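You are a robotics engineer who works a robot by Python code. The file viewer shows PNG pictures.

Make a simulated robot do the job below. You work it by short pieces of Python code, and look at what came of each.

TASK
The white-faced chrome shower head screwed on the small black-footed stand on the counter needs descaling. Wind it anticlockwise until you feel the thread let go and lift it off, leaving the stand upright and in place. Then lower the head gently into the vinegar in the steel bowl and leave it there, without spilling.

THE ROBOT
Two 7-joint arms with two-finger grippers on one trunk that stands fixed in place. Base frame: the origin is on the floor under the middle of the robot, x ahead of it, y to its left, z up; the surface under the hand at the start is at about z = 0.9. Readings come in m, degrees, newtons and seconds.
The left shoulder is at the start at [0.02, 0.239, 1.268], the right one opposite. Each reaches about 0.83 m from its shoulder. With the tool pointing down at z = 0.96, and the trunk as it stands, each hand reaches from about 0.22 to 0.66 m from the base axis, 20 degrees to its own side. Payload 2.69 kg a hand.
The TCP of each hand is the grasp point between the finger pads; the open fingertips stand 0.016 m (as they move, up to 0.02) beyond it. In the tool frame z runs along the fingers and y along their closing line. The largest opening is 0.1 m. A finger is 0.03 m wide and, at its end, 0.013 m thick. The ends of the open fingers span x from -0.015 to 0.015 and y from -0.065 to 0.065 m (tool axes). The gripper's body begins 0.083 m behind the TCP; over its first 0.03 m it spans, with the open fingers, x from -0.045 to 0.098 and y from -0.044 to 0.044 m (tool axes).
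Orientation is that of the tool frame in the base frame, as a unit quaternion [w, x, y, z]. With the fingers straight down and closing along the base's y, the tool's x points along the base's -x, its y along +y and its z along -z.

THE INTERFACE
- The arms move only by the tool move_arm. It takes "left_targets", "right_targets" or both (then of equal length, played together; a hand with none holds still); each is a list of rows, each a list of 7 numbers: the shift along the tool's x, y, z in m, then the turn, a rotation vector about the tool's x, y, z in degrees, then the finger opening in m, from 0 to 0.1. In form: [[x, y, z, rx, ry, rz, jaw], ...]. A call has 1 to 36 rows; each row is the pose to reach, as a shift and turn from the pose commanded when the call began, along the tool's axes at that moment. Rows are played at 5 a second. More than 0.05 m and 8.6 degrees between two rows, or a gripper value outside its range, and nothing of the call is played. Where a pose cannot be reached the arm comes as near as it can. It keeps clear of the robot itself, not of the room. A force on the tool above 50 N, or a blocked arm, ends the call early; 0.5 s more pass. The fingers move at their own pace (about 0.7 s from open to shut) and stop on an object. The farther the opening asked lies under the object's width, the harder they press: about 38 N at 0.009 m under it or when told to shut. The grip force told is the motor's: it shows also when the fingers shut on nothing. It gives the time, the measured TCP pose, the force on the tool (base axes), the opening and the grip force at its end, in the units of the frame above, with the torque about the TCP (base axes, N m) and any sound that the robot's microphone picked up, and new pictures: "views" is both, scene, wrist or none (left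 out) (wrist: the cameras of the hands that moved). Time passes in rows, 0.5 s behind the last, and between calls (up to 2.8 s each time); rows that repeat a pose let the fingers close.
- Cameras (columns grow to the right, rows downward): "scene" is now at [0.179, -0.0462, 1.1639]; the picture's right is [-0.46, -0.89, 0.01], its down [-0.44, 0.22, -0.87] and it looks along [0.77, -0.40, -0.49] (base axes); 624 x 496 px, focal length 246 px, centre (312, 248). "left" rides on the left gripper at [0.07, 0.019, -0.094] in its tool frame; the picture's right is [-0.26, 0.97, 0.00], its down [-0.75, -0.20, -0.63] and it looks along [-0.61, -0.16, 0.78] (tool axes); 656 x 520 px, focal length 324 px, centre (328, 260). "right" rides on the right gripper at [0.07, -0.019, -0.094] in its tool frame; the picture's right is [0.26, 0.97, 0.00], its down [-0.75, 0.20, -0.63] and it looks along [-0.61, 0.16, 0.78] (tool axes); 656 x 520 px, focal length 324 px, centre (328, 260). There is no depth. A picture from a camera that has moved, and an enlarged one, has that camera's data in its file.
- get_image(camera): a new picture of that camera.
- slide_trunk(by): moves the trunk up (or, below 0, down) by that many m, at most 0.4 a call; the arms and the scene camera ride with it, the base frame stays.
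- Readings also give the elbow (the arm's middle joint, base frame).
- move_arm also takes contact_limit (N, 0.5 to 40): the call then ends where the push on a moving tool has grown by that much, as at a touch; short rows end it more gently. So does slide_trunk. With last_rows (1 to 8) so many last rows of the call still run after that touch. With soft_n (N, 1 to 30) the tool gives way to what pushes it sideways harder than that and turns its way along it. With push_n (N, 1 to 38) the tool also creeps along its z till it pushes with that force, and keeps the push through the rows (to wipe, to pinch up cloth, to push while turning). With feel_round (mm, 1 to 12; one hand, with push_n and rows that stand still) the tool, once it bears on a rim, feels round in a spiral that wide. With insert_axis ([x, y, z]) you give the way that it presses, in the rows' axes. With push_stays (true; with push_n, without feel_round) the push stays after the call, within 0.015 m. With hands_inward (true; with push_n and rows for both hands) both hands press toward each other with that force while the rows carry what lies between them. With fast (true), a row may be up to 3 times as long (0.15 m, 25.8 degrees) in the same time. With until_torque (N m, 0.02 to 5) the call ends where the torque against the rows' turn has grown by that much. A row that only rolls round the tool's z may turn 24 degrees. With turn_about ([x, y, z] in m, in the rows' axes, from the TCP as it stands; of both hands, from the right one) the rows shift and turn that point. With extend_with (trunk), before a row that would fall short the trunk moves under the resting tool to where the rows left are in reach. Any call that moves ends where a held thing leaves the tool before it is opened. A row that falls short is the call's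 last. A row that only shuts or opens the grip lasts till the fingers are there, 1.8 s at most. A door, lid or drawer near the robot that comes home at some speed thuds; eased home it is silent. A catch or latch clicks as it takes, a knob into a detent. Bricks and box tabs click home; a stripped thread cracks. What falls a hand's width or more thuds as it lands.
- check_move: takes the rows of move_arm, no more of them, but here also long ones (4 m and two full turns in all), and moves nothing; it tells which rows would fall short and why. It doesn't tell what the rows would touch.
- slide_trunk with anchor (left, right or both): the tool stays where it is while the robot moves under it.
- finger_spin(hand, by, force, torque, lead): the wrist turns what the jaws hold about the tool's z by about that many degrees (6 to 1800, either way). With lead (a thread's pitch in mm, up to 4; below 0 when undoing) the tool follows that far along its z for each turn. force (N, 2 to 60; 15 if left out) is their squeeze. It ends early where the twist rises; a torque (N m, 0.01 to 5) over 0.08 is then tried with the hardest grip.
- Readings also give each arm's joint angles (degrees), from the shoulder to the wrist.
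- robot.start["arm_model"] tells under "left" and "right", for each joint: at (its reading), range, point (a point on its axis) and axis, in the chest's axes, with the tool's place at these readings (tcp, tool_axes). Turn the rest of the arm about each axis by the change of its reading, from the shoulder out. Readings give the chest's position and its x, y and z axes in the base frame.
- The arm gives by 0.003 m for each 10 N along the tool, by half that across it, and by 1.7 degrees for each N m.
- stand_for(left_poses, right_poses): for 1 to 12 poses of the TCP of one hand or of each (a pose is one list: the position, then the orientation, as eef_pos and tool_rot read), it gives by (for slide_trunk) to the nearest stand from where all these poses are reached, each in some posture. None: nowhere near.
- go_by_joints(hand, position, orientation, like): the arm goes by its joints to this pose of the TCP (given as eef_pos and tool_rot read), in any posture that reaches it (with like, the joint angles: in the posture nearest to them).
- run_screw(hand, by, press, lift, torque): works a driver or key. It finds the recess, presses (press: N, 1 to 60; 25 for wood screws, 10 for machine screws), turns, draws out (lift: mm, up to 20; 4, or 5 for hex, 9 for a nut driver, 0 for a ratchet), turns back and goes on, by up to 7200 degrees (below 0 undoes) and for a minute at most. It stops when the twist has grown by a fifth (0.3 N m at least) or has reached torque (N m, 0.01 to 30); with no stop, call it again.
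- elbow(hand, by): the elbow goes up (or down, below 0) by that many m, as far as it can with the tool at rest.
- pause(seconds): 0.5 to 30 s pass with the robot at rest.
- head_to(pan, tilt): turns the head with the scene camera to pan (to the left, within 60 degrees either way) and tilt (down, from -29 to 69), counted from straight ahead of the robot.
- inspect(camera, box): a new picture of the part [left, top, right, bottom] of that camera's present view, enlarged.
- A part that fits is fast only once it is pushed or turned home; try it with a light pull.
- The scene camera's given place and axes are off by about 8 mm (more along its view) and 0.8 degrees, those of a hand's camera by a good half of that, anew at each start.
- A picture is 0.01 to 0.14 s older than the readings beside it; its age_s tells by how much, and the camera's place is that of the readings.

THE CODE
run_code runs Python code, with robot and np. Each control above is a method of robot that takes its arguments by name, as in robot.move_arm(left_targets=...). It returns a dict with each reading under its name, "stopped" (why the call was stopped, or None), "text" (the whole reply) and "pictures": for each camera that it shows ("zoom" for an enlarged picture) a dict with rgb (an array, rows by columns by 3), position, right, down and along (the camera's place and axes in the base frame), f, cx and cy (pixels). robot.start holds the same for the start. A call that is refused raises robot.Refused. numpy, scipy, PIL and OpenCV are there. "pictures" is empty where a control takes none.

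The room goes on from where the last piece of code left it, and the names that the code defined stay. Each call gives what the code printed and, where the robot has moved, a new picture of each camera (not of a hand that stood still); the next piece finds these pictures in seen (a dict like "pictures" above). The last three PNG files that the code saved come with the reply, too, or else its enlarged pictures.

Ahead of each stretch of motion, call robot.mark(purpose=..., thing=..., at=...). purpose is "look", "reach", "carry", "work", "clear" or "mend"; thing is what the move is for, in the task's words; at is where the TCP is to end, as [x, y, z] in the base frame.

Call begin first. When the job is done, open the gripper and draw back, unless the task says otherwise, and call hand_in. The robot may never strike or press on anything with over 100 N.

Request:
begin()

```text
The code runs in /workdir/runs/start0.
t: 0.0
left_eef_pos: [0.4299, -0.0416, 1.289]
left_tool_rot: [0.001, 0.0, 1.0, 0.001]
left_wrist_force: [-0.1, -0.5, 0.0]
left_moment: [-0.01, 0.01, -0.01]
left_gripper_width: 0.1002
left_finger_force: 0.1
left_joint angles: [151.2, -9.5, 43.4, 74.7, -14.1, -77.5, 45.6]
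left_elbow: [0.1872, 0.1669, 1.5342]
right_eef_pos: [0.367, -0.4698, 1.2636]
right_tool_rot: [0.0, 0.0, 1.0, 0.001]
right_wrist_force: [-0.3, 0.3, 0.2]
right_moment: [0.02, 0.02, 0.01]
right_gripper_width: 0.1
right_finger_force: 0.0
right_joint angles: [169.4, 11.2, -32.4, 99.3, -3.2, -65.0, -32.6]
right_elbow: [0.102, -0.3197, 1.5732]
trunk travel left (down, up): [-0.495, 0.195]
chest position: [0.0224, -0.0015, 1.2675]
chest axes: [[0.9999, 0.0002, -0.0172], [-0.0002, 1.0, 0.0001], [0.0172, -0.0001, 0.9999]]
head pan, tilt: [-27.4, 28.5]
at 0 s; pictures: scene, right, left
```

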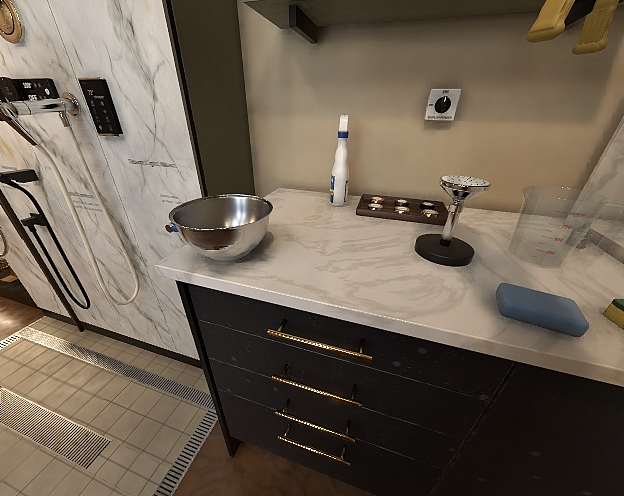

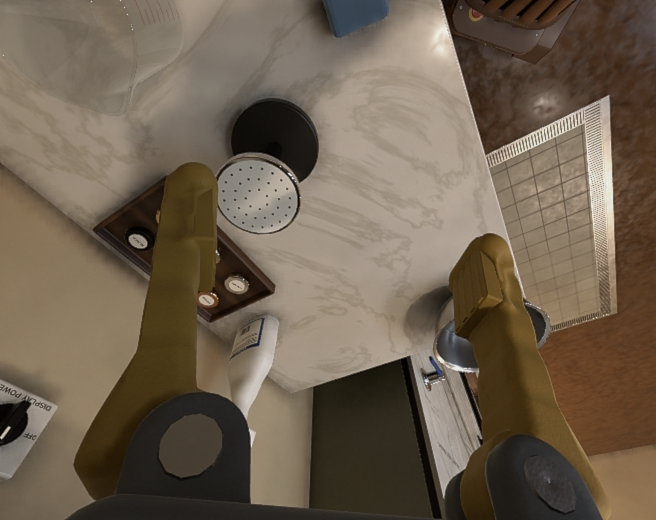

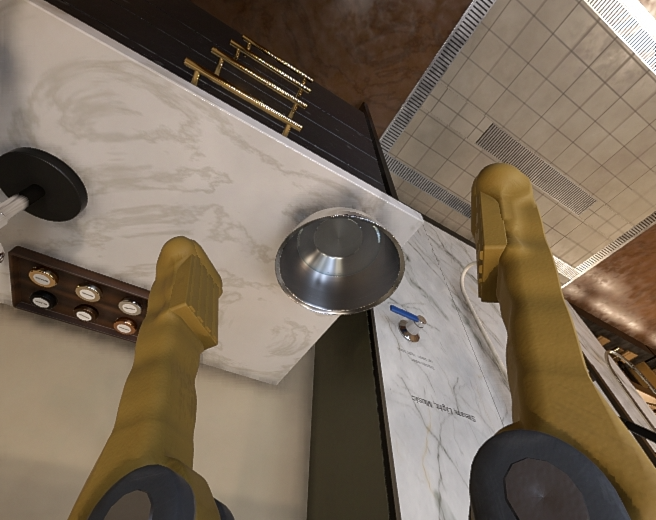

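```python
print(robot.start.keys())
for k,p in robot.start['pictures'].items():
    print(k,{a:b for a,b in p.items() if a!='rgb'})
print(robot.start['arm_model'])
z1=robot.inspect(camera='scene',box=[400,160,520,280])
z2=robot.inspect(camera='right',box=[190,85,350,245])
z3=robot.inspect(camera='scene',box=[150,165,290,285])
print(z1['text']); print({a:b for a,b in z1['pictures']['zoom'].items() if a!='rgb'})
```

```text
dict_keys(['stopped', 'text', 't', 'left_eef_pos', 'left_tool_rot', 'left_wrist_force', 'left_moment', 'left_gripper_width', 'left_finger_force', 'left_joint angles', 'left_elbow', 'right_eef_pos', 'right_tool_rot', 'right_wrist_force', 'right_moment', 'right_gripper_width', 'right_finger_force', 'right_joint angles', 'right_elbow', 'trunk travel left (down, up)', 'chest position', 'chest axes', 'head pan, tilt', 'pictures', 'arm_model'])
scene {'position': array([ 0.179 , -0.0462,  1.1639]), 'right': array([-0.4603, -0.8877,  0.0079]), 'down': array([-0.4386,  0.2197, -0.8714]), 'along': array([ 0.7718, -0.4045, -0.4905]), 'f': 245.9, 'cx': 312.0, 'cy': 248.0, 'age_s': 0.097}
right {'position': array([ 0.2951, -0.489 ,  1.3589]), 'right': array([-0.2574,  0.9663,  0.003 ]), 'down': array([0.7498, 0.1978, 0.6314]), 'along': array([ 0.6095,  0.1648, -0.7754]), 'f': 323.6, 'cx': 328.0, 'cy': 260.0, 'age_s': 0.117}
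left {'position': array([ 0.3613, -0.022 ,  1.3816]), 'right': array([0.2574, 0.9662, 0.0011]), 'down': array([ 0.7505, -0.2007,  0.6297]), 'along': array([ 0.6086, -0.1613, -0.7769]), 'f': 323.6, 'cx': 328.0, 'cy': 260.0, 'age_s': 0.099}
{'left': {'at': [151.22, -9.53, 43.42, 74.72, -14.14, -77.54, 45.64], 'range': [[-66.0, 170.0], [-23.0, 147.0], [-147.0, 147.0], [2.0, 144.0], [-164.0, 164.0], [-115.0, 115.0], [-172.0, 172.0]], 'point': [[-0.0018, 0.1699, 0.0004], [-0.0018, 0.2389, 0.0004], [0.0426, 0.2229, 0.0848], [0.1639, 0.1655, 0.2687], [0.2381, 0.0996, 0.2785], [0.3777, -0.0415, 0.2393], [0.3796, -0.0414, 0.1843]], 'axis': [[0.0, -1.0, 0.0001], [-0.8846, 0.0, 0.4663], [-0.4599, 0.1655, -0.8724], [0.6641, 0.7163, -0.2142], [-0.6898, 0.6975, 0.1938], [-0.7144, -0.6992, -0.0262], [-0.0344, -0.0023, 0.9994]], 'slides': [False, False, False, False, False, False, False], 'tcp': [0.3847, -0.0411, 0.0344], 'tool_axes': [[-0.9994, 0.0, -0.0344], [-0.0001, 1.0, 0.0023], [0.0344, 0.0023, -0.9994]]}, 'right': {'at': [169.43, 11.24, -32.39, 99.35, -3.22, -65.02, -32.61], 'range': [[-66.0, 170.0], [-23.0, 147.0], [-147.0, 147.0], [2.0, 144.0], [-164.0, 164.0], [-115.0, 115.0], [-172.0, 172.0]], 'point': [[-0.0018, -0.1697, 0.0004], [-0.0018, -0.2387, 0.0004], [0.014, -0.2576, 0.094], [0.0749, -0.3171, 0.305], [0.1577, -0.3717, 0.2942], [0.3151, -0.4702, 0.2138], [0.317, -0.47, 0.1588]], 'axis': [[0.0, -1.0, 0.0001], [0.986, 0.0, -0.1666], [0.1634, -0.1949, 0.9671], [0.5557, 0.8282, 0.073], [0.7778, -0.4869, -0.3974], [-0.5383, -0.8425, -0.0215], [0.0344, 0.0036, -0.9994]], 'slides': [False, False, False, False, False, False, False], 'tcp': [0.3222, -0.4695, 0.0089], 'tool_axes': [[-0.9994, -0.0002, -0.0345], [-0.0003, 1.0, 0.0035], [0.0344, 0.0036, -0.9994]]}}
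4.13 times; it has an f, cx and cy of its own
{'position': array([ 0.179 , -0.0462,  1.1639]), 'right': array([-0.4603, -0.8877,  0.0079]), 'down': array([-0.4386,  0.2197, -0.8714]), 'along': array([ 0.7718, -0.4045, -0.4905]), 'f': 1016.5, 'cx': -299.7, 'cy': 363.7, 'age_s': 0.097}
at 0 s; pictures: 002_zoom.png, 003_zoom.png, 004_zoom.png
```

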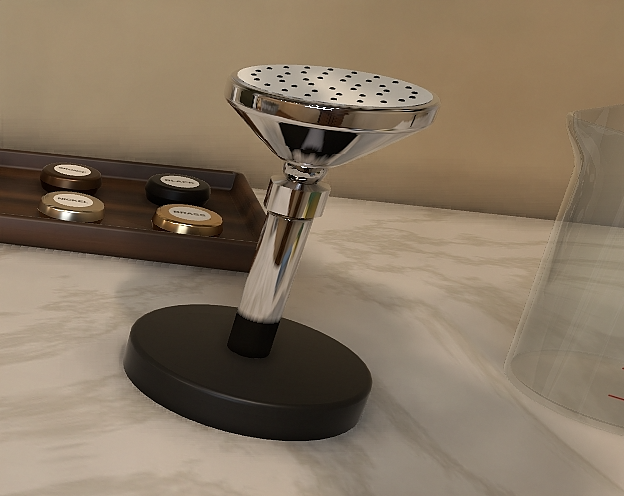

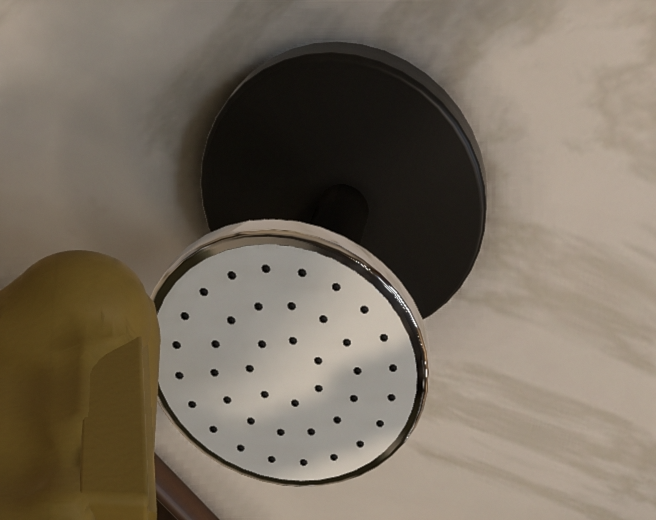

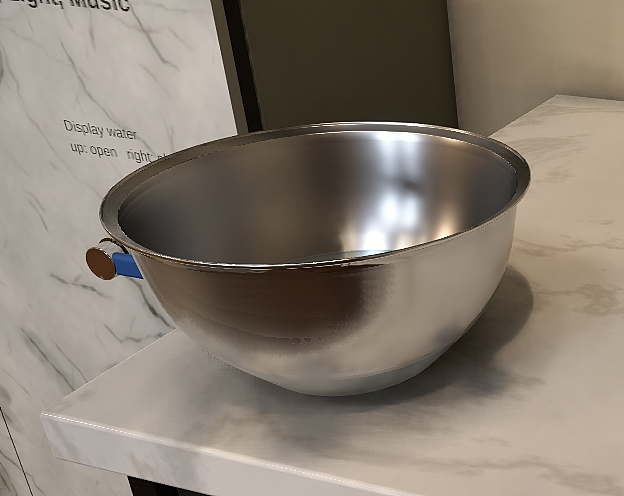

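```python
z4=robot.inspect(camera='left',box=[260,190,420,330])
z5=robot.inspect(camera='left',box=[0,130,130,260])
Z1=z1['pictures']['zoom'];Z2=z2['pictures']['zoom'];Z3=z3['pictures']['zoom'];Z4=z4['pictures']['zoom'];Z5=z5['pictures']['zoom']
def ray(P,u,v):
    d=np.array(P['along'])+np.array(P['right'])*(u-P['cx'])/P['f']+np.array(P['down'])*(v-P['cy'])/P['f']
    return np.array(P['position']),d/np.linalg.norm(d)
def tri(*obs):
    A=np.zeros((3,3));b=np.zeros(3);R=[]
    for P,u,v in obs:
        o,d=ray(P,u,v);M=np.eye(3)-np.outer(d,d);A+=M;b+=M@o;R.append((o,M))
    x=np.linalg.solve(A,b)
    return x,[round(float(np.linalg.norm(M@(x-o))),4) for o,M in R]
def onz(P,u,v,z):
    o,d=ray(P,u,v);return o+d*(z-o[2])/d[2]
def proj(P,X):
    X=np.asarray(X)-np.array(P['position']);w=X@np.array(P['along'])
    return np.stack([P['cx']+P['f']*(X@np.array(P['right']))/w,P['cy']+P['f']*(X@np.array(P['down']))/w],-1)
print(tri((Z1,335,86),(Z2,287,371)))
print(tri((Z1,250,346),(Z2,343,210)))
```

```text
(array([ 0.4675947 , -0.52006516,  1.05134076]), [0.0073, 0.0073])
(array([ 0.46720909, -0.51869776,  0.91415831]), [0.0056, 0.0056])
at 0 s; pictures: 005_zoom.png, 006_zoom.png
```

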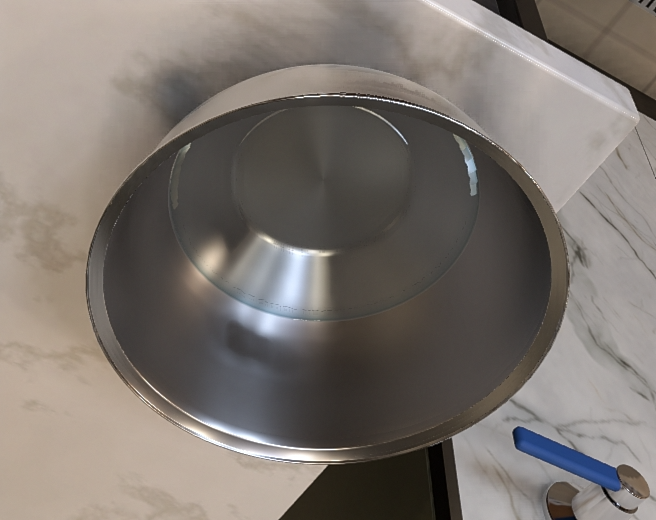

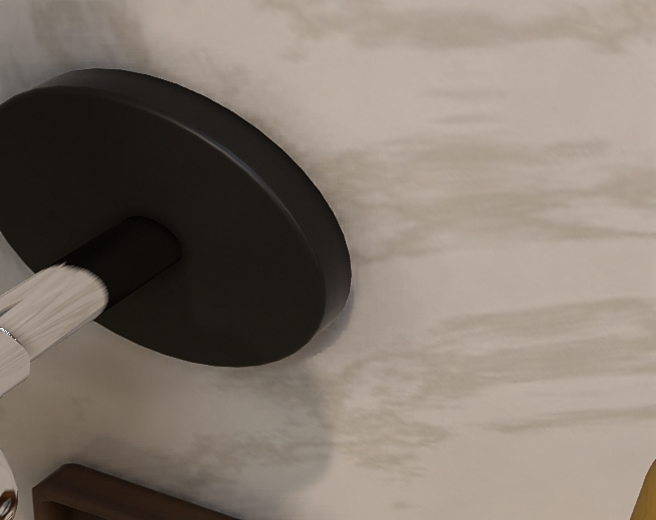

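```python
from scipy.optimize import least_squares
from scipy.spatial.transform import Rotation as Rot
import cv2
from PIL import Image
def circ(P,pts,z):
    Q=np.array([onz(P,u,v,z)[:2] for u,v in pts])
    A=np.c_[2*Q,np.ones(len(Q))];s=np.linalg.lstsq(A,(Q**2).sum(1),rcond=None)[0]
    r=np.sqrt(s[2]+s[0]**2+s[1]**2)
    return np.round(s[:2],4),round(r,4),round(float(np.std(np.linalg.norm(Q-s[:2],axis=1))),4)
rimL=[(86,280),(100,218),(150,155),(230,110),(340,93),(440,110),(520,165),(560,225),(570,280),(545,360),(480,425),(400,455),(330,463),(240,452),(160,415),(105,350)]
rimS=[(100,212),(115,186),(160,158),(240,133),(350,122),(440,126),(500,143),(530,175),(515,205),(460,236),(380,260),(260,271),(170,263),(120,242)]
for z in [0.97,0.98,0.99,1.0,1.01]:
    print(z,circ(Z4,rimL,z),circ(Z3,rimS,z))
liq=[(169,200),(180,245),(215,288),(270,314),(320,320),(380,311),(440,278),(472,230),(479,190),(176,155)]
for z in [0.92,0.93,0.94,0.95]: print('liq',z,circ(Z4,liq,z))
bot=[(233,180),(245,220),(280,246),(325,254),(375,240),(405,205),(411,170),(400,135),(360,107),(280,112),(245,140)]
for z in [0.9,0.905,0.91]: print('bot',z,circ(Z4,bot,z))
faceR=[(159,340),(175,290),(215,257),(270,244),(330,255),(385,290),(414,345),(417,390),(400,440),(360,472),(305,481),(245,467),(190,425),(165,380)]
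faceS=[(237,75),(260,66),(300,65),(350,69),(400,79),(428,91),(432,100),(410,106),(370,108),(320,104),(270,94),(245,84)]
for z in [1.03,1.04,1.05,1.06]: print('face',z,circ(Z2,faceR,z),circ(Z1,faceS,z))
footR=[(202,180),(212,130),(250,80),(330,54),(400,68),(455,115),(480,170),(484,215),(465,275),(430,312),(208,225)]
footL=[(0,105),(60,86),(130,98),(200,135),(270,195),(315,260),(325,305),(300,350),(240,366),(170,355),(100,324),(30,268)]
for z in [0.905,0.915,0.92,0.925]: print('foot',z,circ(Z2,footR,z),circ(Z5,footL,z))
S=robot.start['pictures']
print('corner',tri((Z3,43,412),(Z4,637,118)))
print('backcorner',tri((S['scene'],279,188),(S['left'],277,385),(S['right'],293,393)))
print(robot.stand_for(left_poses=[[0.467,-0.50,0.96,0.612,0.354,0.612,-0.354]]))
```

```text
0.97 (array([ 0.7128, -0.0942]), np.float64(0.1095), 0.0009) (array([ 0.728 , -0.1107]), np.float64(0.1098), 0.0021)
0.98 (array([ 0.7042, -0.0924]), np.float64(0.1068), 0.0009) (array([ 0.6997, -0.1074]), np.float64(0.1041), 0.002)
0.99 (array([ 0.6957, -0.0907]), np.float64(0.1041), 0.0009) (array([ 0.6713, -0.1041]), np.float64(0.0985), 0.0019)
1.0 (array([ 0.6871, -0.0889]), np.float64(0.1015), 0.0009) (array([ 0.643 , -0.1007]), np.float64(0.0928), 0.0018)
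1.01 (array([ 0.6786, -0.0872]), np.float64(0.0988), 0.0008) (array([ 0.6147, -0.0974]), np.float64(0.0872), 0.0017)
liq 0.92 (array([ 0.6953, -0.0907]), np.float64(0.074), 0.0004)
liq 0.93 (array([ 0.688 , -0.0892]), np.float64(0.0724), 0.0004)
liq 0.94 (array([ 0.6808, -0.0877]), np.float64(0.0708), 0.0004)
liq 0.95 (array([ 0.6736, -0.0862]), np.float64(0.0692), 0.0004)
bot 0.9 (array([ 0.6958, -0.0909]), np.float64(0.0448), 0.0008)
bot 0.905 (array([ 0.6923, -0.0901]), np.float64(0.0444), 0.0008)
bot 0.91 (array([ 0.6889, -0.0894]), np.float64(0.0439), 0.0008)
face 1.03 (array([ 0.4878, -0.5181]), np.float64(0.0456), 0.0007) (array([ 0.5084, -0.598 ]), np.float64(0.0464), 0.0008)
face 1.04 (array([ 0.4819, -0.5172]), np.float64(0.0442), 0.0007) (array([ 0.4838, -0.5568]), np.float64(0.0429), 0.0008)
face 1.05 (array([ 0.4761, -0.5164]), np.float64(0.0428), 0.0006) (array([ 0.4592, -0.5156]), np.float64(0.0394), 0.0007)
face 1.06 (array([ 0.4702, -0.5155]), np.float64(0.0415), 0.0006) (array([ 0.4346, -0.4744]), np.float64(0.036), 0.0006)
foot 0.905 (array([ 0.4739, -0.5171]), np.float64(0.0609), 0.0005) (array([ 0.4731, -0.5331]), np.float64(0.0607), 0.001)
foot 0.915 (array([ 0.4699, -0.5165]), np.float64(0.0595), 0.0005) (array([ 0.4708, -0.5224]), np.float64(0.0594), 0.001)
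foot 0.92 (array([ 0.468 , -0.5162]), np.float64(0.0588), 0.0005) (array([ 0.4696, -0.517 ]), np.float64(0.0588), 0.0009)
foot 0.925 (array([ 0.466 , -0.5158]), np.float64(0.0582), 0.0005) (array([ 0.4684, -0.5116]), np.float64(0.0581), 0.0009)
corner (array([0.7150759 , 0.05531619, 0.87709931]), [0.0096, 0.0096])
backcorner (array([ 1.12059408, -0.37273601,  0.8999233 ]), [0.0181, 0.0082, 0.0107])
{'stopped': None, 'text': 'by: None', 'by': None, 'pictures': {}}
at 0 s; pictures: scene
```

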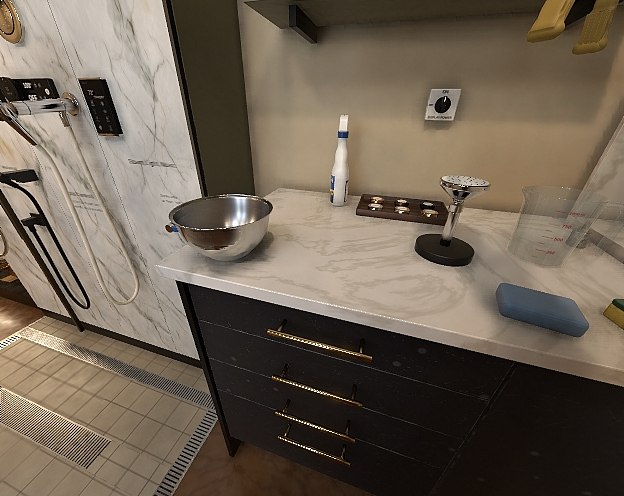

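```python
AM=robot.start['arm_model']['right']
CP=np.array(robot.start['chest position']);CA=np.array(robot.start['chest axes']).T
def fk(q,full=False):
    T=np.eye(4);pts=[]
    for i in range(7):
        a=np.array(AM['axis'][i]);p=np.array(AM['point'][i])
        pts.append(CP+CA@(T[:3,:3]@p+T[:3,3]))
        R=Rot.from_rotvec(a/np.linalg.norm(a)*np.radians(q[i]-AM['at'][i])).as_matrix()
        M=np.eye(4);M[:3,:3]=R;M[:3,3]=p-R@p;T=T@M
    p=CP+CA@(T[:3,:3]@np.array(AM['tcp'])+T[:3,3]);R=CA@T[:3,:3]@np.array(AM['tool_axes']).T
    return (p,R,pts) if full else (p,R)
print(fk(AM['at']))
def q2R(q): return Rot.from_quat([q[1],q[2],q[3],q[0]]).as_matrix()
def R2q(R):
    q=Rot.from_matrix(R).as_quat();return [q[3],q[0],q[1],q[2]]
RD=np.diag([-1.,1,-1])
def Rz(a): return Rot.from_euler('z',a,degrees=True).as_matrix()
def Ry(a): return Rot.from_euler('y',a,degrees=True).as_matrix()
def row(p0,R0,p,R,j): return list(map(float,R0.T@(np.array(p)-p0)))+list(map(float,Rot.from_matrix(R0.T@R).as_rotvec(degrees=True)))+[float(j)]
p0=np.array(robot.start['right_eef_pos']);R0=q2R(robot.start['right_tool_rot'])
for az in [-10,12,35]:
  for th in [30,38]:
    Rb=Rz(az)@Ry(-th)@RD@Rz(180)
    for sg in [1,-1]:
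        rows=[row(p0,R0,[0.5,-0.4,1.15],RD@Rz(sg*90),0.1),row(p0,R0,[0.62,-0.11,1.1],Rb,0.1),row(p0,R0,[0.69,-0.09,0.95],Rb,0.1)]
        print(az,th,sg,robot.check_move(right_targets=rows)['text'])
sc=S['scene']
print('front edge',onz(sc,155,265,.9),onz(sc,620,370,.9),'back',onz(sc,279,188,.9),onz(sc,520,213,.9))
print('R front',onz(S['right'],441,0,.9),onz(S['right'],505,235,.9),'back',onz(S['right'],0,163,.9),onz(S['right'],293,393,.9))
print('jug',onz(sc,535,255,.9),'sponge',onz(sc,540,315,.91))
robot.inspect(camera='scene',box=[425,168,508,251]);
```

```text
(array([ 0.34481476, -0.47093645,  1.27081032]), array([[-9.9989342e-01, -4.3977000e-04,  1.7206160e-02],
       [-3.9643000e-04,  9.9999959e-01,  3.7068200e-03],
       [-1.7306890e-02,  3.6048100e-03, -9.9989138e-01]]))
-10 30 1 every row is in reach
-10 30 -1 every row is in reach
-10 38 1 right hand would fall short: row 2 (row 2: the arm would meet the other arm; short by 0.109 m and 89.0 degrees; another posture of the arm reaches the last pose; with extend_with the robot looks for a place from which the rows are in reach)
-10 38 -1 right hand would fall short: row 2 (row 2: the arm would meet the other arm; short by 0.055 m and 15.0 degrees; another posture of the arm reaches the last pose; with extend_with the robot looks for a place from which the rows are in reach)
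12 30 1 right hand would fall short: row 2, 3 (row 2: the arm would meet the robot's body; short by 0.032 m and 8.0 degrees; another posture of the arm reaches the last pose; with extend_with the robot looks for a place from which the rows are in reach)
12 30 -1 right hand would fall short: row 2, 3 (row 2: the arm would meet the robot's body; short by 0.014 m and 12.0 degrees; another posture of the arm reaches the last pose; with extend_with the robot looks for a place from which the rows are in reach)
12 38 1 right hand would fall short: row 3 (row 3: the arm would meet the other arm; short by 0.098 m and 0.0 degrees; another posture of the arm reaches the last pose; with extend_with the robot looks for a place from which the rows are in reach)
12 38 -1 right hand would fall short: row 3 (row 3: the arm would meet the other arm; short by 0.107 m and 0.0 degrees; another posture of the arm reaches the last pose; with extend_with the robot looks for a place from which the rows are in reach)
35 30 1 every row is in reach
35 30 -1 every row is in reach
35 38 1 every row is in reach
35 38 -1 every row is in reach
front edge [0.67061469 0.03806161 0.9       ] [ 0.17253923 -0.45302657  0.9       ] back [ 1.06888561 -0.36690318  0.9       ] [ 0.50530907 -0.91659535  0.9       ]
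R front [ 0.26544675 -0.36607934  0.9       ] [ 0.52427877 -0.11070698  0.9       ] back [ 0.6012746 -0.9034306  0.9      ] [ 1.13562411 -0.36313788  0.9       ]
jug [ 0.35655357 -0.67111371  0.9       ] sponge [ 0.25845422 -0.45763813  0.91      ]
at 0 s; pictures: scene, 021_zoom.png
```

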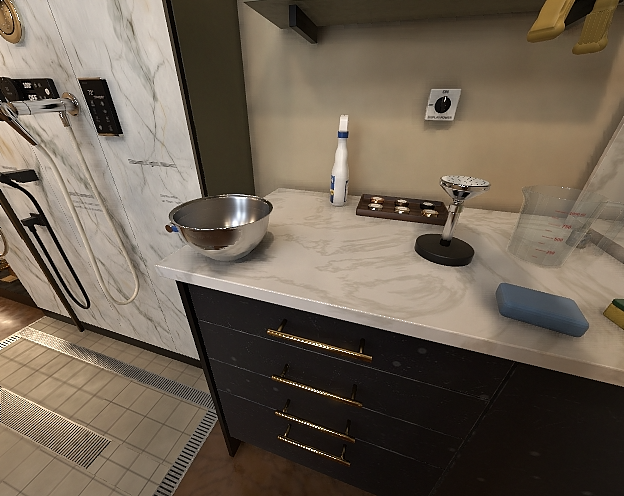

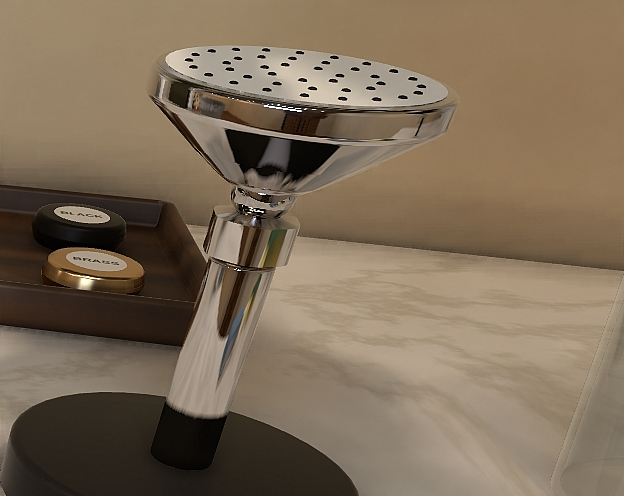

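```python
Z6=robot.inspect(camera='scene',box=[425,168,508,251])['pictures']['zoom']
print('fingertips in scene',proj(sc,[p0+R0@np.array([0,s*0.057,0.016]) for s in (1,-1)]))
def onplane(P,u,v,c):
    o,d=ray(P,u,v);n=np.r_[np.array(c)-o[:2],0];n/=np.linalg.norm(n)
    X=o+d*((np.r_[c,0]-o)@n)/(d@n);t=np.array([n[1],-n[0],0])
    return round(float((X-np.r_[c,0])@t),4),round(float(X[2]),4)
c=[0.469,-0.517]
for n,(u,v) in dict(faceL=(166,57),faceR=(449,95),rimtopL=(155,65),rimtopR=(459,103),rimbotL=(148,92),rimbotR=(447,134),coneL=(224,180),coneR=(305,193),nutTL=(214,210),nutTR=(300,224),nutBL=(203,250),nutBR=(287,264),postL=(166,400),postR=(228,412),baseL=(151,452),baseR=(211,462)).items():
    print(n,onplane(Z6,u,v,c))
for n,(u,v) in dict(ftL=(131,332),ftR=(372,380),fbL=(123,362),fbR=(361,415)).items(): print(n,onplane(Z1,u,v,c))
robot.inspect(camera='scene',box=[510,0,624,90]);
```

```text
fingertips in scene [[545.48514916  17.92741012]
 [592.6937499   33.08759643]]
faceL (-0.0317, 1.0492)
faceR (0.0478, 1.048)
rimtopL (-0.0343, 1.0462)
rimtopR (0.0511, 1.046)
rimbotL (-0.0343, 1.0373)
rimbotR (0.0509, 1.0364)
coneL (-0.0049, 1.0121)
coneR (0.019, 1.0118)
nutTL (-0.0052, 1.0016)
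nutTR (0.0204, 1.0015)
nutBL (-0.005, 0.9874)
nutBR (0.0204, 0.9875)
postL (-0.0027, 0.9307)
postR (0.0172, 0.9312)
baseL (-0.0026, 0.9095)
baseR (0.017, 0.9109)
ftL (-0.0506, 0.9044)
ftR (0.0642, 0.9089)
fbL (-0.051, 0.8852)
fbR (0.0653, 0.8884)
at 0 s; pictures: 023_zoom.png, 024_zoom.png
```

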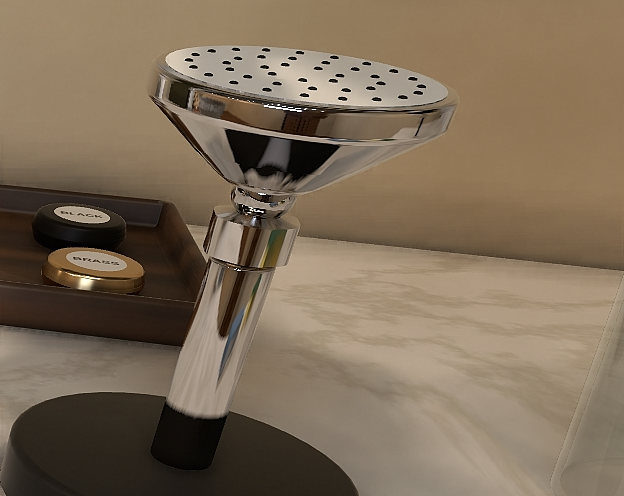

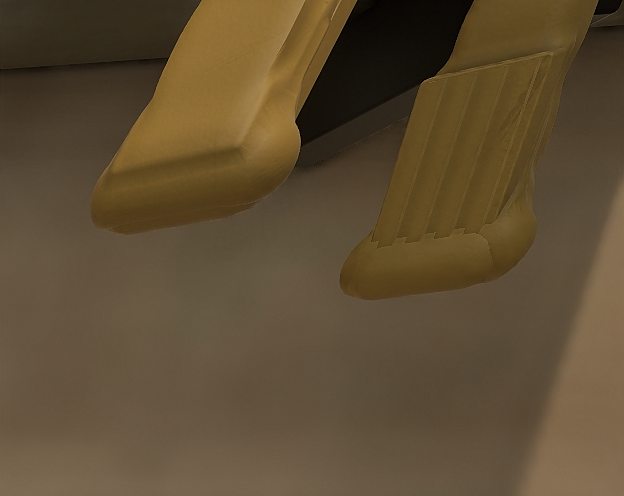

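```python
def onwall(P,u,v):
    o,d=ray(P,u,v);n=np.array([1,-1,0.]);return o+d*(1.5-o@n)/(d@n)
w=onwall(sc,282,28);print('shelf',w,onwall(sc,530,13),'front',onz(sc,243,1,w[2]))
def ease(n,a=0.25):
    t=np.arange(1,n+1)/n
    s=np.where(t<a,t**2/(2*a),np.where(t>1-a,1-a-(1-t)**2/(2*a),t-a/2))
    return s/(1-a)
def line(pa,Ra,pb,Rb,n,j):
    rv=Rot.from_matrix(Ra.T@Rb).as_rotvec()
    return [row(pa,Ra,pa+(np.array(pb)-pa)*s,Ra@Rot.from_rotvec(rv*s).as_matrix(),j) for s in ease(n)]
def show(r):
    print('stopped:',r['stopped'])
    print('\n'.join(l for l in r['text'].split('\n') if not l.startswith('left_')))
V0=robot.get_image(camera='right')['pictures']['right']
V0z=robot.inspect(camera='right',box=[200,145,320,240])['pictures']['zoom']
cp=np.array([0.469,-0.516,1.10]);cR=RD@Rz(148)
rows=line(p0,R0,cp,cR,25,0.1)
ck=robot.check_move(right_targets=rows)['text'];print(ck)
f=onz(sc,243,1,w[2]);print('shelf front to stand',(f[0]-f[1]-0.985)/2**.5)
if 'every row' in ck and (f[0]-f[1]-0.985)/2**.5>0.1:
    robot.mark(purpose='reach',thing='shower head',at=[0.469,-0.516,1.052])
    r1=robot.move_arm(right_targets=rows,views='both');show(r1)
```

```text
shelf [ 1.08711827 -0.41288173  1.37832669] [ 0.63590092 -0.86409908  1.36774247] front [ 0.9308881  -0.25698988  1.37832669]
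every row is in reach
shelf front to stand 0.1434563983719911
stopped: None
t: 6.2
right_eef_pos: [0.4652, -0.5149, 1.1003]
right_tool_rot: [-0.002, 0.962, 0.275, 0.002]
right_wrist_force: [0.9, 0.1, 0.8]
right_moment: [-0.05, -0.02, -0.02]
right_gripper_width: 0.1
right_finger_force: 0.1
right_joint angles: [124.6, 4.3, -50.8, 81.7, 44.8, -62.0, 86.4]
right_elbow: [0.2949, -0.2859, 1.434]
right joints allow a turn about the tool's z of: [90.0, -320.0]
trunk travel left (down, up): [-0.495, 0.195]
chest position: [0.0221, 0.0003, 1.2662]
chest axes: [[0.9999, 0.0002, -0.0172], [-0.0002, 1.0, 0.0], [0.0172, 0.0, 0.9999]]
head pan, tilt: [-27.4, 28.5]
at 6 s; pictures: scene, right, 026_zoom.png
```

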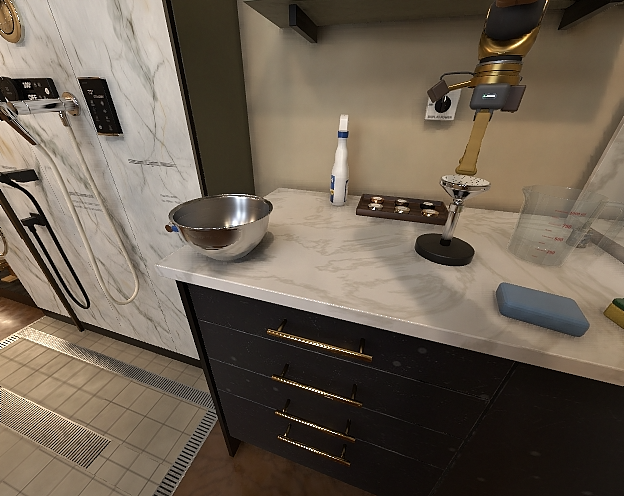

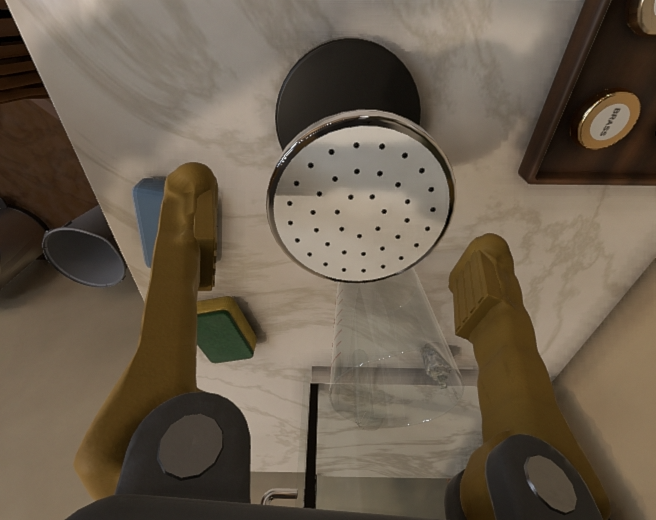

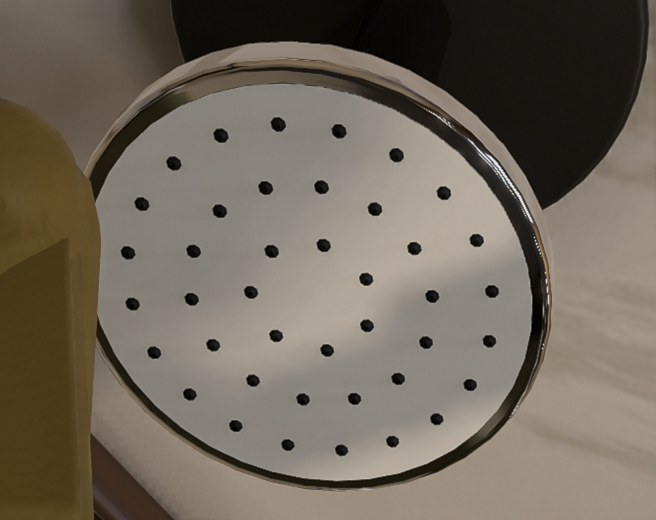

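```python
V1z=robot.inspect(camera='right',box=[245,100,480,290])['pictures']['zoom']
S1z=robot.inspect(camera='scene',box=[420,140,524,223])['pictures']['zoom']
V1=seen['right']
for P in (S['right'],V0z,r1['pictures']['right'],V1,V1z,S1z): print({a:b for a,b in P.items() if a!='rgb'})
from scipy import ndimage as ni
def dots(P,amin=30,amax=400,thr=70):
    g=P['rgb'].astype(float).mean(2)
    lab,n=ni.label(g<thr);out=[]
    for i,sl in enumerate(ni.find_objects(lab),1):
        m=lab==i;a=m.sum()
        if amin<a<amax:
            h,w=sl[0].stop-sl[0].start,sl[1].stop-sl[1].start
            if 0.55<h/w<1.8 and a>0.6*h*w:
                ring=ni.binary_dilation(m,iterations=6)&~ni.binary_dilation(m,iterations=3)
                if g[ring].min()>thr+10:
                    y,x=ni.center_of_mass(m);out.append((x,y))
    return np.array(out)
d0=dots(V0z);d1=dots(V1z);print(len(d0),len(d1))
for z in [1.055,1.06,1.065,1.07]:
    o=[]
    for P,d in((V0z,d0),(V1z,d1)):
        Q=np.array([onz(P,u,v,z)[:2] for u,v in d]);c=Q.mean(0);rr=np.sort(np.linalg.norm(Q-c,axis=1))
        o.append((c.round(4),rr[-20:].mean().round(5),rr[-20:].std().round(5)))
    print(z,o)
```

```text
{'position': array([ 0.2951, -0.489 ,  1.3589]), 'right': array([-0.2574,  0.9663,  0.003 ]), 'down': array([0.7498, 0.1978, 0.6314]), 'along': array([ 0.6095,  0.1648, -0.7754]), 'f': 323.6, 'cx': 328.0, 'cy': 260.0, 'age_s': 0.117}
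{'position': array([ 0.2951, -0.489 ,  1.3589]), 'right': array([-0.2574,  0.9663,  0.003 ]), 'down': array([0.7498, 0.1978, 0.6314]), 'along': array([ 0.6095,  0.1648, -0.7754]), 'f': 1768.9, 'cx': 699.7, 'cy': 629.0, 'age_s': 0.117}
{'position': array([ 0.5155, -0.4634,  1.1957]), 'right': array([ 0.7285, -0.685 , -0.0052]), 'down': array([-0.5319, -0.5704,  0.6259]), 'along': array([-0.4316, -0.4532, -0.7799]), 'f': 323.6, 'cx': 328.0, 'cy': 260.0, 'age_s': 0.104}
{'position': array([ 0.5155, -0.4634,  1.1957]), 'right': array([ 0.7285, -0.685 , -0.0052]), 'down': array([-0.5319, -0.5704,  0.6259]), 'along': array([-0.4316, -0.4532, -0.7799]), 'f': 323.6, 'cx': 328.0, 'cy': 260.0, 'age_s': 0.104}
{'position': array([ 0.5155, -0.4634,  1.1957]), 'right': array([ 0.7285, -0.685 , -0.0052]), 'down': array([-0.5319, -0.5704,  0.6259]), 'along': array([-0.4316, -0.4532, -0.7799]), 'f': 885.6, 'cx': 233.6, 'cy': 437.9, 'age_s': 0.104}
{'position': array([ 0.1791, -0.0462,  1.1633]), 'right': array([-0.4604, -0.8877,  0.0079]), 'down': array([-0.4386,  0.2197, -0.8714]), 'along': array([ 0.7718, -0.4047, -0.4905]), 'f': 1469.6, 'cx': -644.1, 'cy': 645.4, 'age_s': 0.117}
41 41
1.055 [(array([ 0.4736, -0.5177]), np.float64(0.0348), np.float64(8e-05)), (array([ 0.4688, -0.5357]), np.float64(0.03587), np.float64(7e-05))]
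1.06 [(array([ 0.4707, -0.5172]), np.float64(0.03423), np.float64(8e-05)), (array([ 0.4705, -0.5331]), np.float64(0.0346), np.float64(7e-05))]
1.065 [(array([ 0.4678, -0.5167]), np.float64(0.03366), np.float64(8e-05)), (array([ 0.4721, -0.5306]), np.float64(0.03332), np.float64(6e-05))]
1.07 [(array([ 0.4648, -0.5163]), np.float64(0.03308), np.float64(8e-05)), (array([ 0.4738, -0.528 ]), np.float64(0.03205), np.float64(6e-05))]
at 6 s; pictures: 030_zoom.png, 031_zoom.png
```

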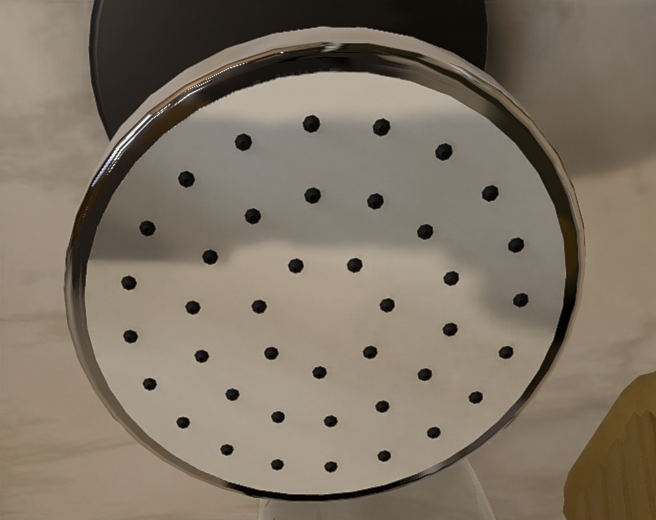

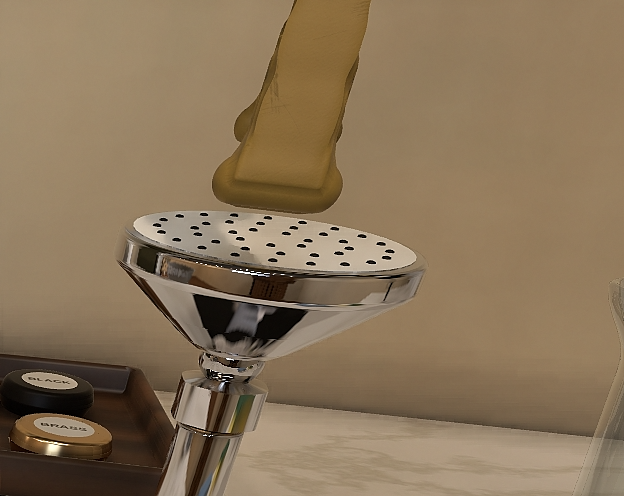

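```python
FL=robot.inspect(camera='right',box=[120,150,290,300])['pictures']['zoom']
FR=robot.inspect(camera='right',box=[410,215,580,365])['pictures']['zoom']
FT=robot.inspect(camera='right',box=[260,25,440,168])['pictures']['zoom']
```

```text
at 6 s; pictures: 032_zoom.png, 033_zoom.png, 034_zoom.png
```

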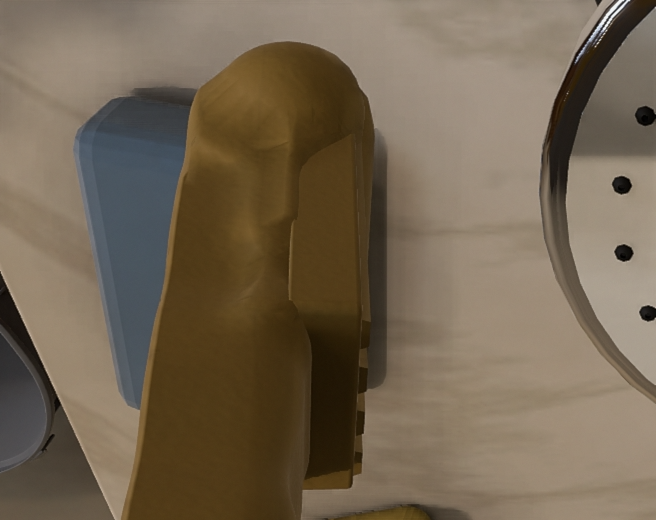

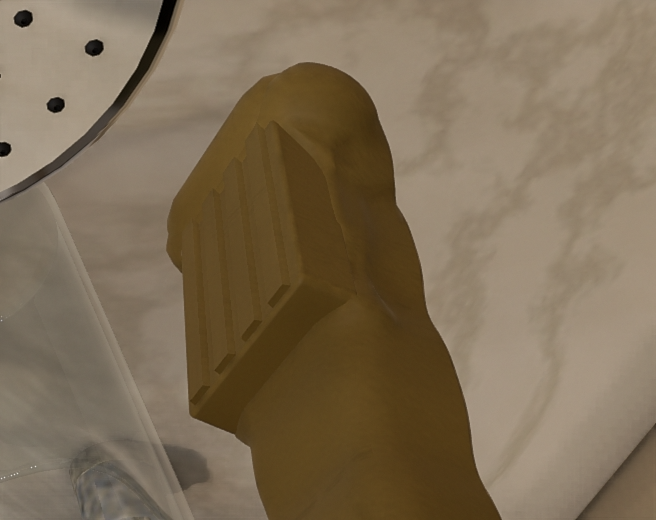

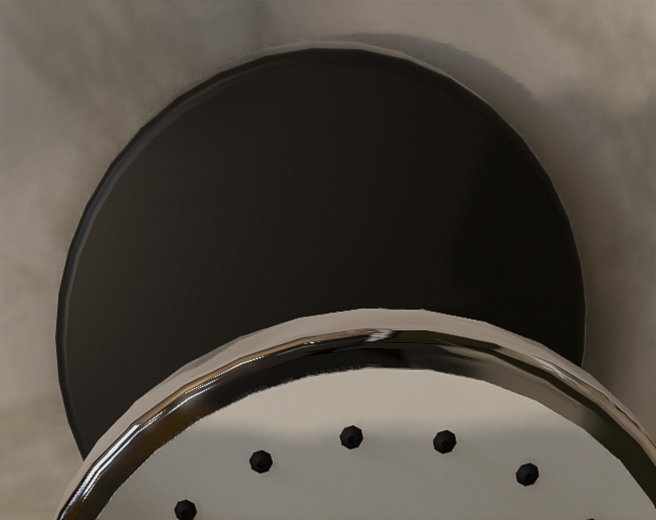

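```python
def camR(P):
    M=np.c_[P['right'],P['down'],P['along']];u,s,vt=np.linalg.svd(M);return u@vt
a15=np.radians(15);tl=np.radians(39)
Mn=np.c_[[np.sin(a15),np.cos(a15),0],[-np.cos(tl)*np.cos(a15),np.cos(tl)*np.sin(a15),-np.sin(tl)],[-np.sin(tl)*np.cos(a15),np.sin(tl)*np.sin(a15),np.cos(tl)]]
mn=np.array([0.07,-0.019,-0.094])
def tool_of(P):
    R=camR(P)@Mn.T;return np.array(P['position'])-R@mn,R
def fix(P,m):
    C=camR(P);C2=C@Rot.from_rotvec(m[3:6]).as_matrix()
    Q=dict(P);Q['position']=np.array(P['position'])+C@Mn.T@m[:3];Q['right'],Q['down'],Q['along']=C2.T
    return Q
foot1=[(57,330),(70,250),(100,180),(150,120),(220,70),(320,47),(400,55),(470,88),(530,145),(570,220),(584,290),(583,350),(66,410)]
foot0=[(202,180),(212,130),(250,80),(330,52),(400,66),(455,113),(481,170),(485,215),(465,275),(430,312),(208,225)]
tp,tR=tool_of(V1)
def resid(x,usef=1):
    m=x[:6];c=x[6:8];zf,r3,zft,rf=x[8:12];w,zt,zb=x[12:15];out=[]
    for P,d,sg in((V0z,d0,0.0007),(V1z,d1,0.0004)):
        Pf=fix(P,m);Q=np.array([onz(Pf,u,v,zf)[:2] for u,v in d]);cc=Q.mean(0)
        out+=list((cc-c)/sg);out+=list((np.sort(np.linalg.norm(Q-cc,axis=1))[-20:]-r3)/0.0002)
    for P,d in((Z2,foot0),(FT,foot1)):
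        Pf=fix(P,m);Q=np.array([onz(Pf,u,v,zft)[:2] for u,v in d]);out+=list((np.linalg.norm(Q-c,axis=1)-rf)/0.0015)
    for P,uv,X in((FR,(274,121),(w,.05,zt)),(FR,(299,279),(w,.05,zb)),(FR,(190,416),(-w,.05,zb)),(FR,(183,236),(-w,.05,zt)),(FL,(358,131),(w,-.05,zt)),(FL,(362,317),(w,-.05,zb)),(FL,(353,488),(-w,-.05,zb))):
        X=np.array(X);X[1]*=1.016
        out+=list(usef*(proj(fix(P,m),tp+tR@X)-uv)/5)
    out+=list(m[:3]/0.004)+list(m[3:]/np.radians(0.45))+[(w-0.012)/0.01,(zt-0.008)/0.01,(zb+0.02)/0.02]
    return np.array(out)
x0=np.r_[np.zeros(6),0.47,-0.524,1.062,0.034,0.92,0.059,0.012,0.008,-0.02]
for uf in (0,1):
    s=least_squares(resid,x0,args=(uf,),x_scale=0.001);print(s.cost,s.x[:3].round(4),np.degrees(s.x[3:6]).round(2),s.x[6:].round(4))
    print('tcp',tp.round(4),'head in tool',(tR.T@(np.r_[s.x[6:9]]-tp)).round(4))
MOUNT=s.x[:6];print(tR.round(4));print(resid(s.x)[-23:].round(1))
rim1=[(65,290),(75,225),(586,240),(575,330),(540,400),(470,465),(330,501),(200,480),(110,410),(75,345)]
print('rim',circ(fix(V1z,MOUNT),rim1,s.x[8]-0.003))
```

```text
3.199292525564867 [-0.0007 -0.0068  0.    ] [ 0.38 -0.18  0.07] [ 0.4676 -0.5252  1.0624  0.0338  0.9139  0.0598  0.012   0.008  -0.02  ]
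tcp [ 0.4659 -0.5158  1.1014] head in tool [-0.0037  0.0092  0.0389]
215.44749485564358 [ 0.0067 -0.0113 -0.0009] [-0.96  0.41 -0.11] [ 0.4695 -0.5227  1.0637  0.0344  0.9193  0.0594  0.0113  0.0114 -0.0137]
tcp [ 0.4659 -0.5158  1.1014] head in tool [-0.0007  0.008   0.0376]
[[ 8.502e-01  5.264e-01 -7.000e-04]
 [ 5.264e-01 -8.502e-01  6.800e-03]
 [ 2.900e-03 -6.100e-03 -1.000e+00]]
[-5.3  1.   6.4 -0.6  5.4 -1.9 -5.3  3.6  8.2  4.6 -6.2 -5.  -5.8 -3.8
  1.7 -2.8 -0.2 -2.1  0.9 -0.3 -0.1  0.3  0.3]
rim (array([ 0.4694, -0.5237]), np.float64(0.046), 0.0006)
at 6 s; pictures: none, as the robot has not moved
```

```python
s0=least_squares(resid,x0,args=(0,),x_scale=0.001);MOUNT=s0.x[:6]
print('rim',circ(fix(V1z,MOUNT),rim1,s0.x[8]-0.003))
def onn(P,u,v,X,n):
    o,d=ray(P,u,v);return o+d*((np.array(X)-o)@n)/(d@n)
ny=tR[:,1]
for nm,y,pts in (('near',-0.057,[(212,187),(343,188),(272,210)]),('far',0.057,[(234,127),(342,130)]),('face',0.009,[(133,221),(418,259)]),('rimbot',0.009,[(116,258),(415,298)]),('nut',0.009,[(171,415),(255,428)])):
    print(nm,[(tR.T@(onn(S1z,u,v,tp+ny*y,ny)-tp)).round(4) for u,v in pts])
Pf=lambda P:fix(P,MOUNT)
for P,uv,x in((FR,(274,121),1),(FR,(299,279),1),(FR,(190,416),-1),(FR,(183,236),-1),(FL,(358,131),1),(FL,(362,317),1),(FL,(353,488),-1)):
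    print((tR.T@(onn(Pf(P),*uv,tp+tR[:,0]*0.0105*x,tR[:,0])-tp)).round(4))
```

```text
rim (array([ 0.4673, -0.5266]), np.float64(0.0454), 0.0005)
near [array([ 0.0129, -0.057 ,  0.028 ]), array([-0.0183, -0.057 ,  0.0245]), array([-0.0033, -0.057 ,  0.0324])]
far [array([0.0137, 0.057 , 0.0277]), array([-0.0177,  0.057 ,  0.0256])]
face [array([0.0342, 0.009 , 0.053 ]), array([-0.0467,  0.009 ,  0.054 ])]
rimbot [array([0.0363, 0.009 , 0.0656]), array([-0.0496,  0.009 ,  0.0658])]
nut [array([0.0066, 0.009 , 0.1155]), array([-0.0189,  0.009 ,  0.115 ])]
[0.0105 0.0515 0.0084]
[ 0.0105  0.0428 -0.0191]
[-0.0105  0.0431 -0.019 ]
[-0.0105  0.0523  0.0114]
[ 0.0105 -0.0513  0.009 ]
[ 0.0105 -0.0431 -0.0201]
[-0.0105 -0.0433 -0.0189]
at 6 s; pictures: none, as the robot has not moved
```

```python
rows=[]
for s_ in ease(9):
    l=min(1,s_/0.45);l=l*(2-l)
    rows.append([-0.0038*l,0.0092*l,0.0435*s_,0,0,0,0.1])
robot.mark(purpose='reach',thing='shower head',at=[0.4676,-0.525,1.058])
r2=robot.move_arm(right_targets=rows,contact_limit=5,views='both');show(r2)
def headpos(box=[205,95,480,313],r3=0.0338):
    P=robot.inspect(camera='right',box=box)['pictures']['zoom'];d=dots(P,30,600)
    C=Mn@Rot.from_rotvec(MOUNT[3:]).as_matrix();T=dict(P);T['position']=mn+MOUNT[:3];T['right'],T['down'],T['along']=C.T
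    Q=np.array([onz(T,u,v,0)[:2] for u,v in d]);hull=cv2.convexHull(Q.astype(np.float32),returnPoints=False).ravel()
    def res(x):
        n=np.array([x[3],x[4],1.]);n/=np.linalg.norm(n)
        return np.array([np.linalg.norm(onn(T,u,v,x[:3],n)-x[:3])-r3 for u,v in d[hull]])
    def res2(x):
        n=np.array([x[3],x[4],1.]);n/=np.linalg.norm(n)
        rr=np.array([np.linalg.norm(onn(T,u,v,x[:3],n)-x[:3]) for u,v in d])
        rg=np.array([x[5],x[6],r3]);return rr-rg[np.argmin(abs(rr[:,None]-rg),1)]
    a=least_squares(lambda x:res(np.r_[x,0,0]),np.zeros(3),loss='soft_l1',f_scale=2e-4,x_scale=1e-3).x
    b=least_squares(res2,np.r_[a,0,0,r3/3,r3*2/3],x_scale=1e-3)
    print('dots',len(d),'face centre in tool',b.x[:3].round(4),'tilt',np.degrees(b.x[3:5]).round(2),'rms',res2(b.x).std().round(5))
    return b.x,P
h,P=headpos()
SB=[405,160,525,272]
SA=robot.inspect(camera='scene',box=SB)['pictures']['zoom']
SA2=robot.inspect(camera='scene',box=[410,165,514,248])['pictures']['zoom']
```

```text
stopped: None
t: 8.9
right_eef_pos: [0.4667, -0.5246, 1.057]
right_tool_rot: [-0.003, 0.962, 0.275, 0.001]
right_wrist_force: [-0.2, -0.3, -0.5]
right_moment: [0.01, 0.0, 0.01]
right_gripper_width: 0.1
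right_finger_force: 0.0
right_joint angles: [120.3, 7.3, -48.2, 80.3, 46.3, -57.9, 85.3]
right_elbow: [0.3011, -0.3037, 1.4092]
right joints allow a turn about the tool's z of: [90.0, -320.0]
trunk travel left (down, up): [-0.495, 0.195]
chest position: [0.0223, 0.0002, 1.2662]
chest axes: [[0.9998, 0.0001, -0.0173], [-0.0001, 1.0, 0.0], [0.0173, 0.0, 0.9998]]
head pan, tilt: [-27.4, 28.5]
dots 33 face centre in tool [ 0.0012  0.0006 -0.0039] tilt [-0.21  0.31] rms 1e-05
at 9 s; pictures: scene, right, 036_zoom.png, 037_zoom.png, 038_zoom.png
```

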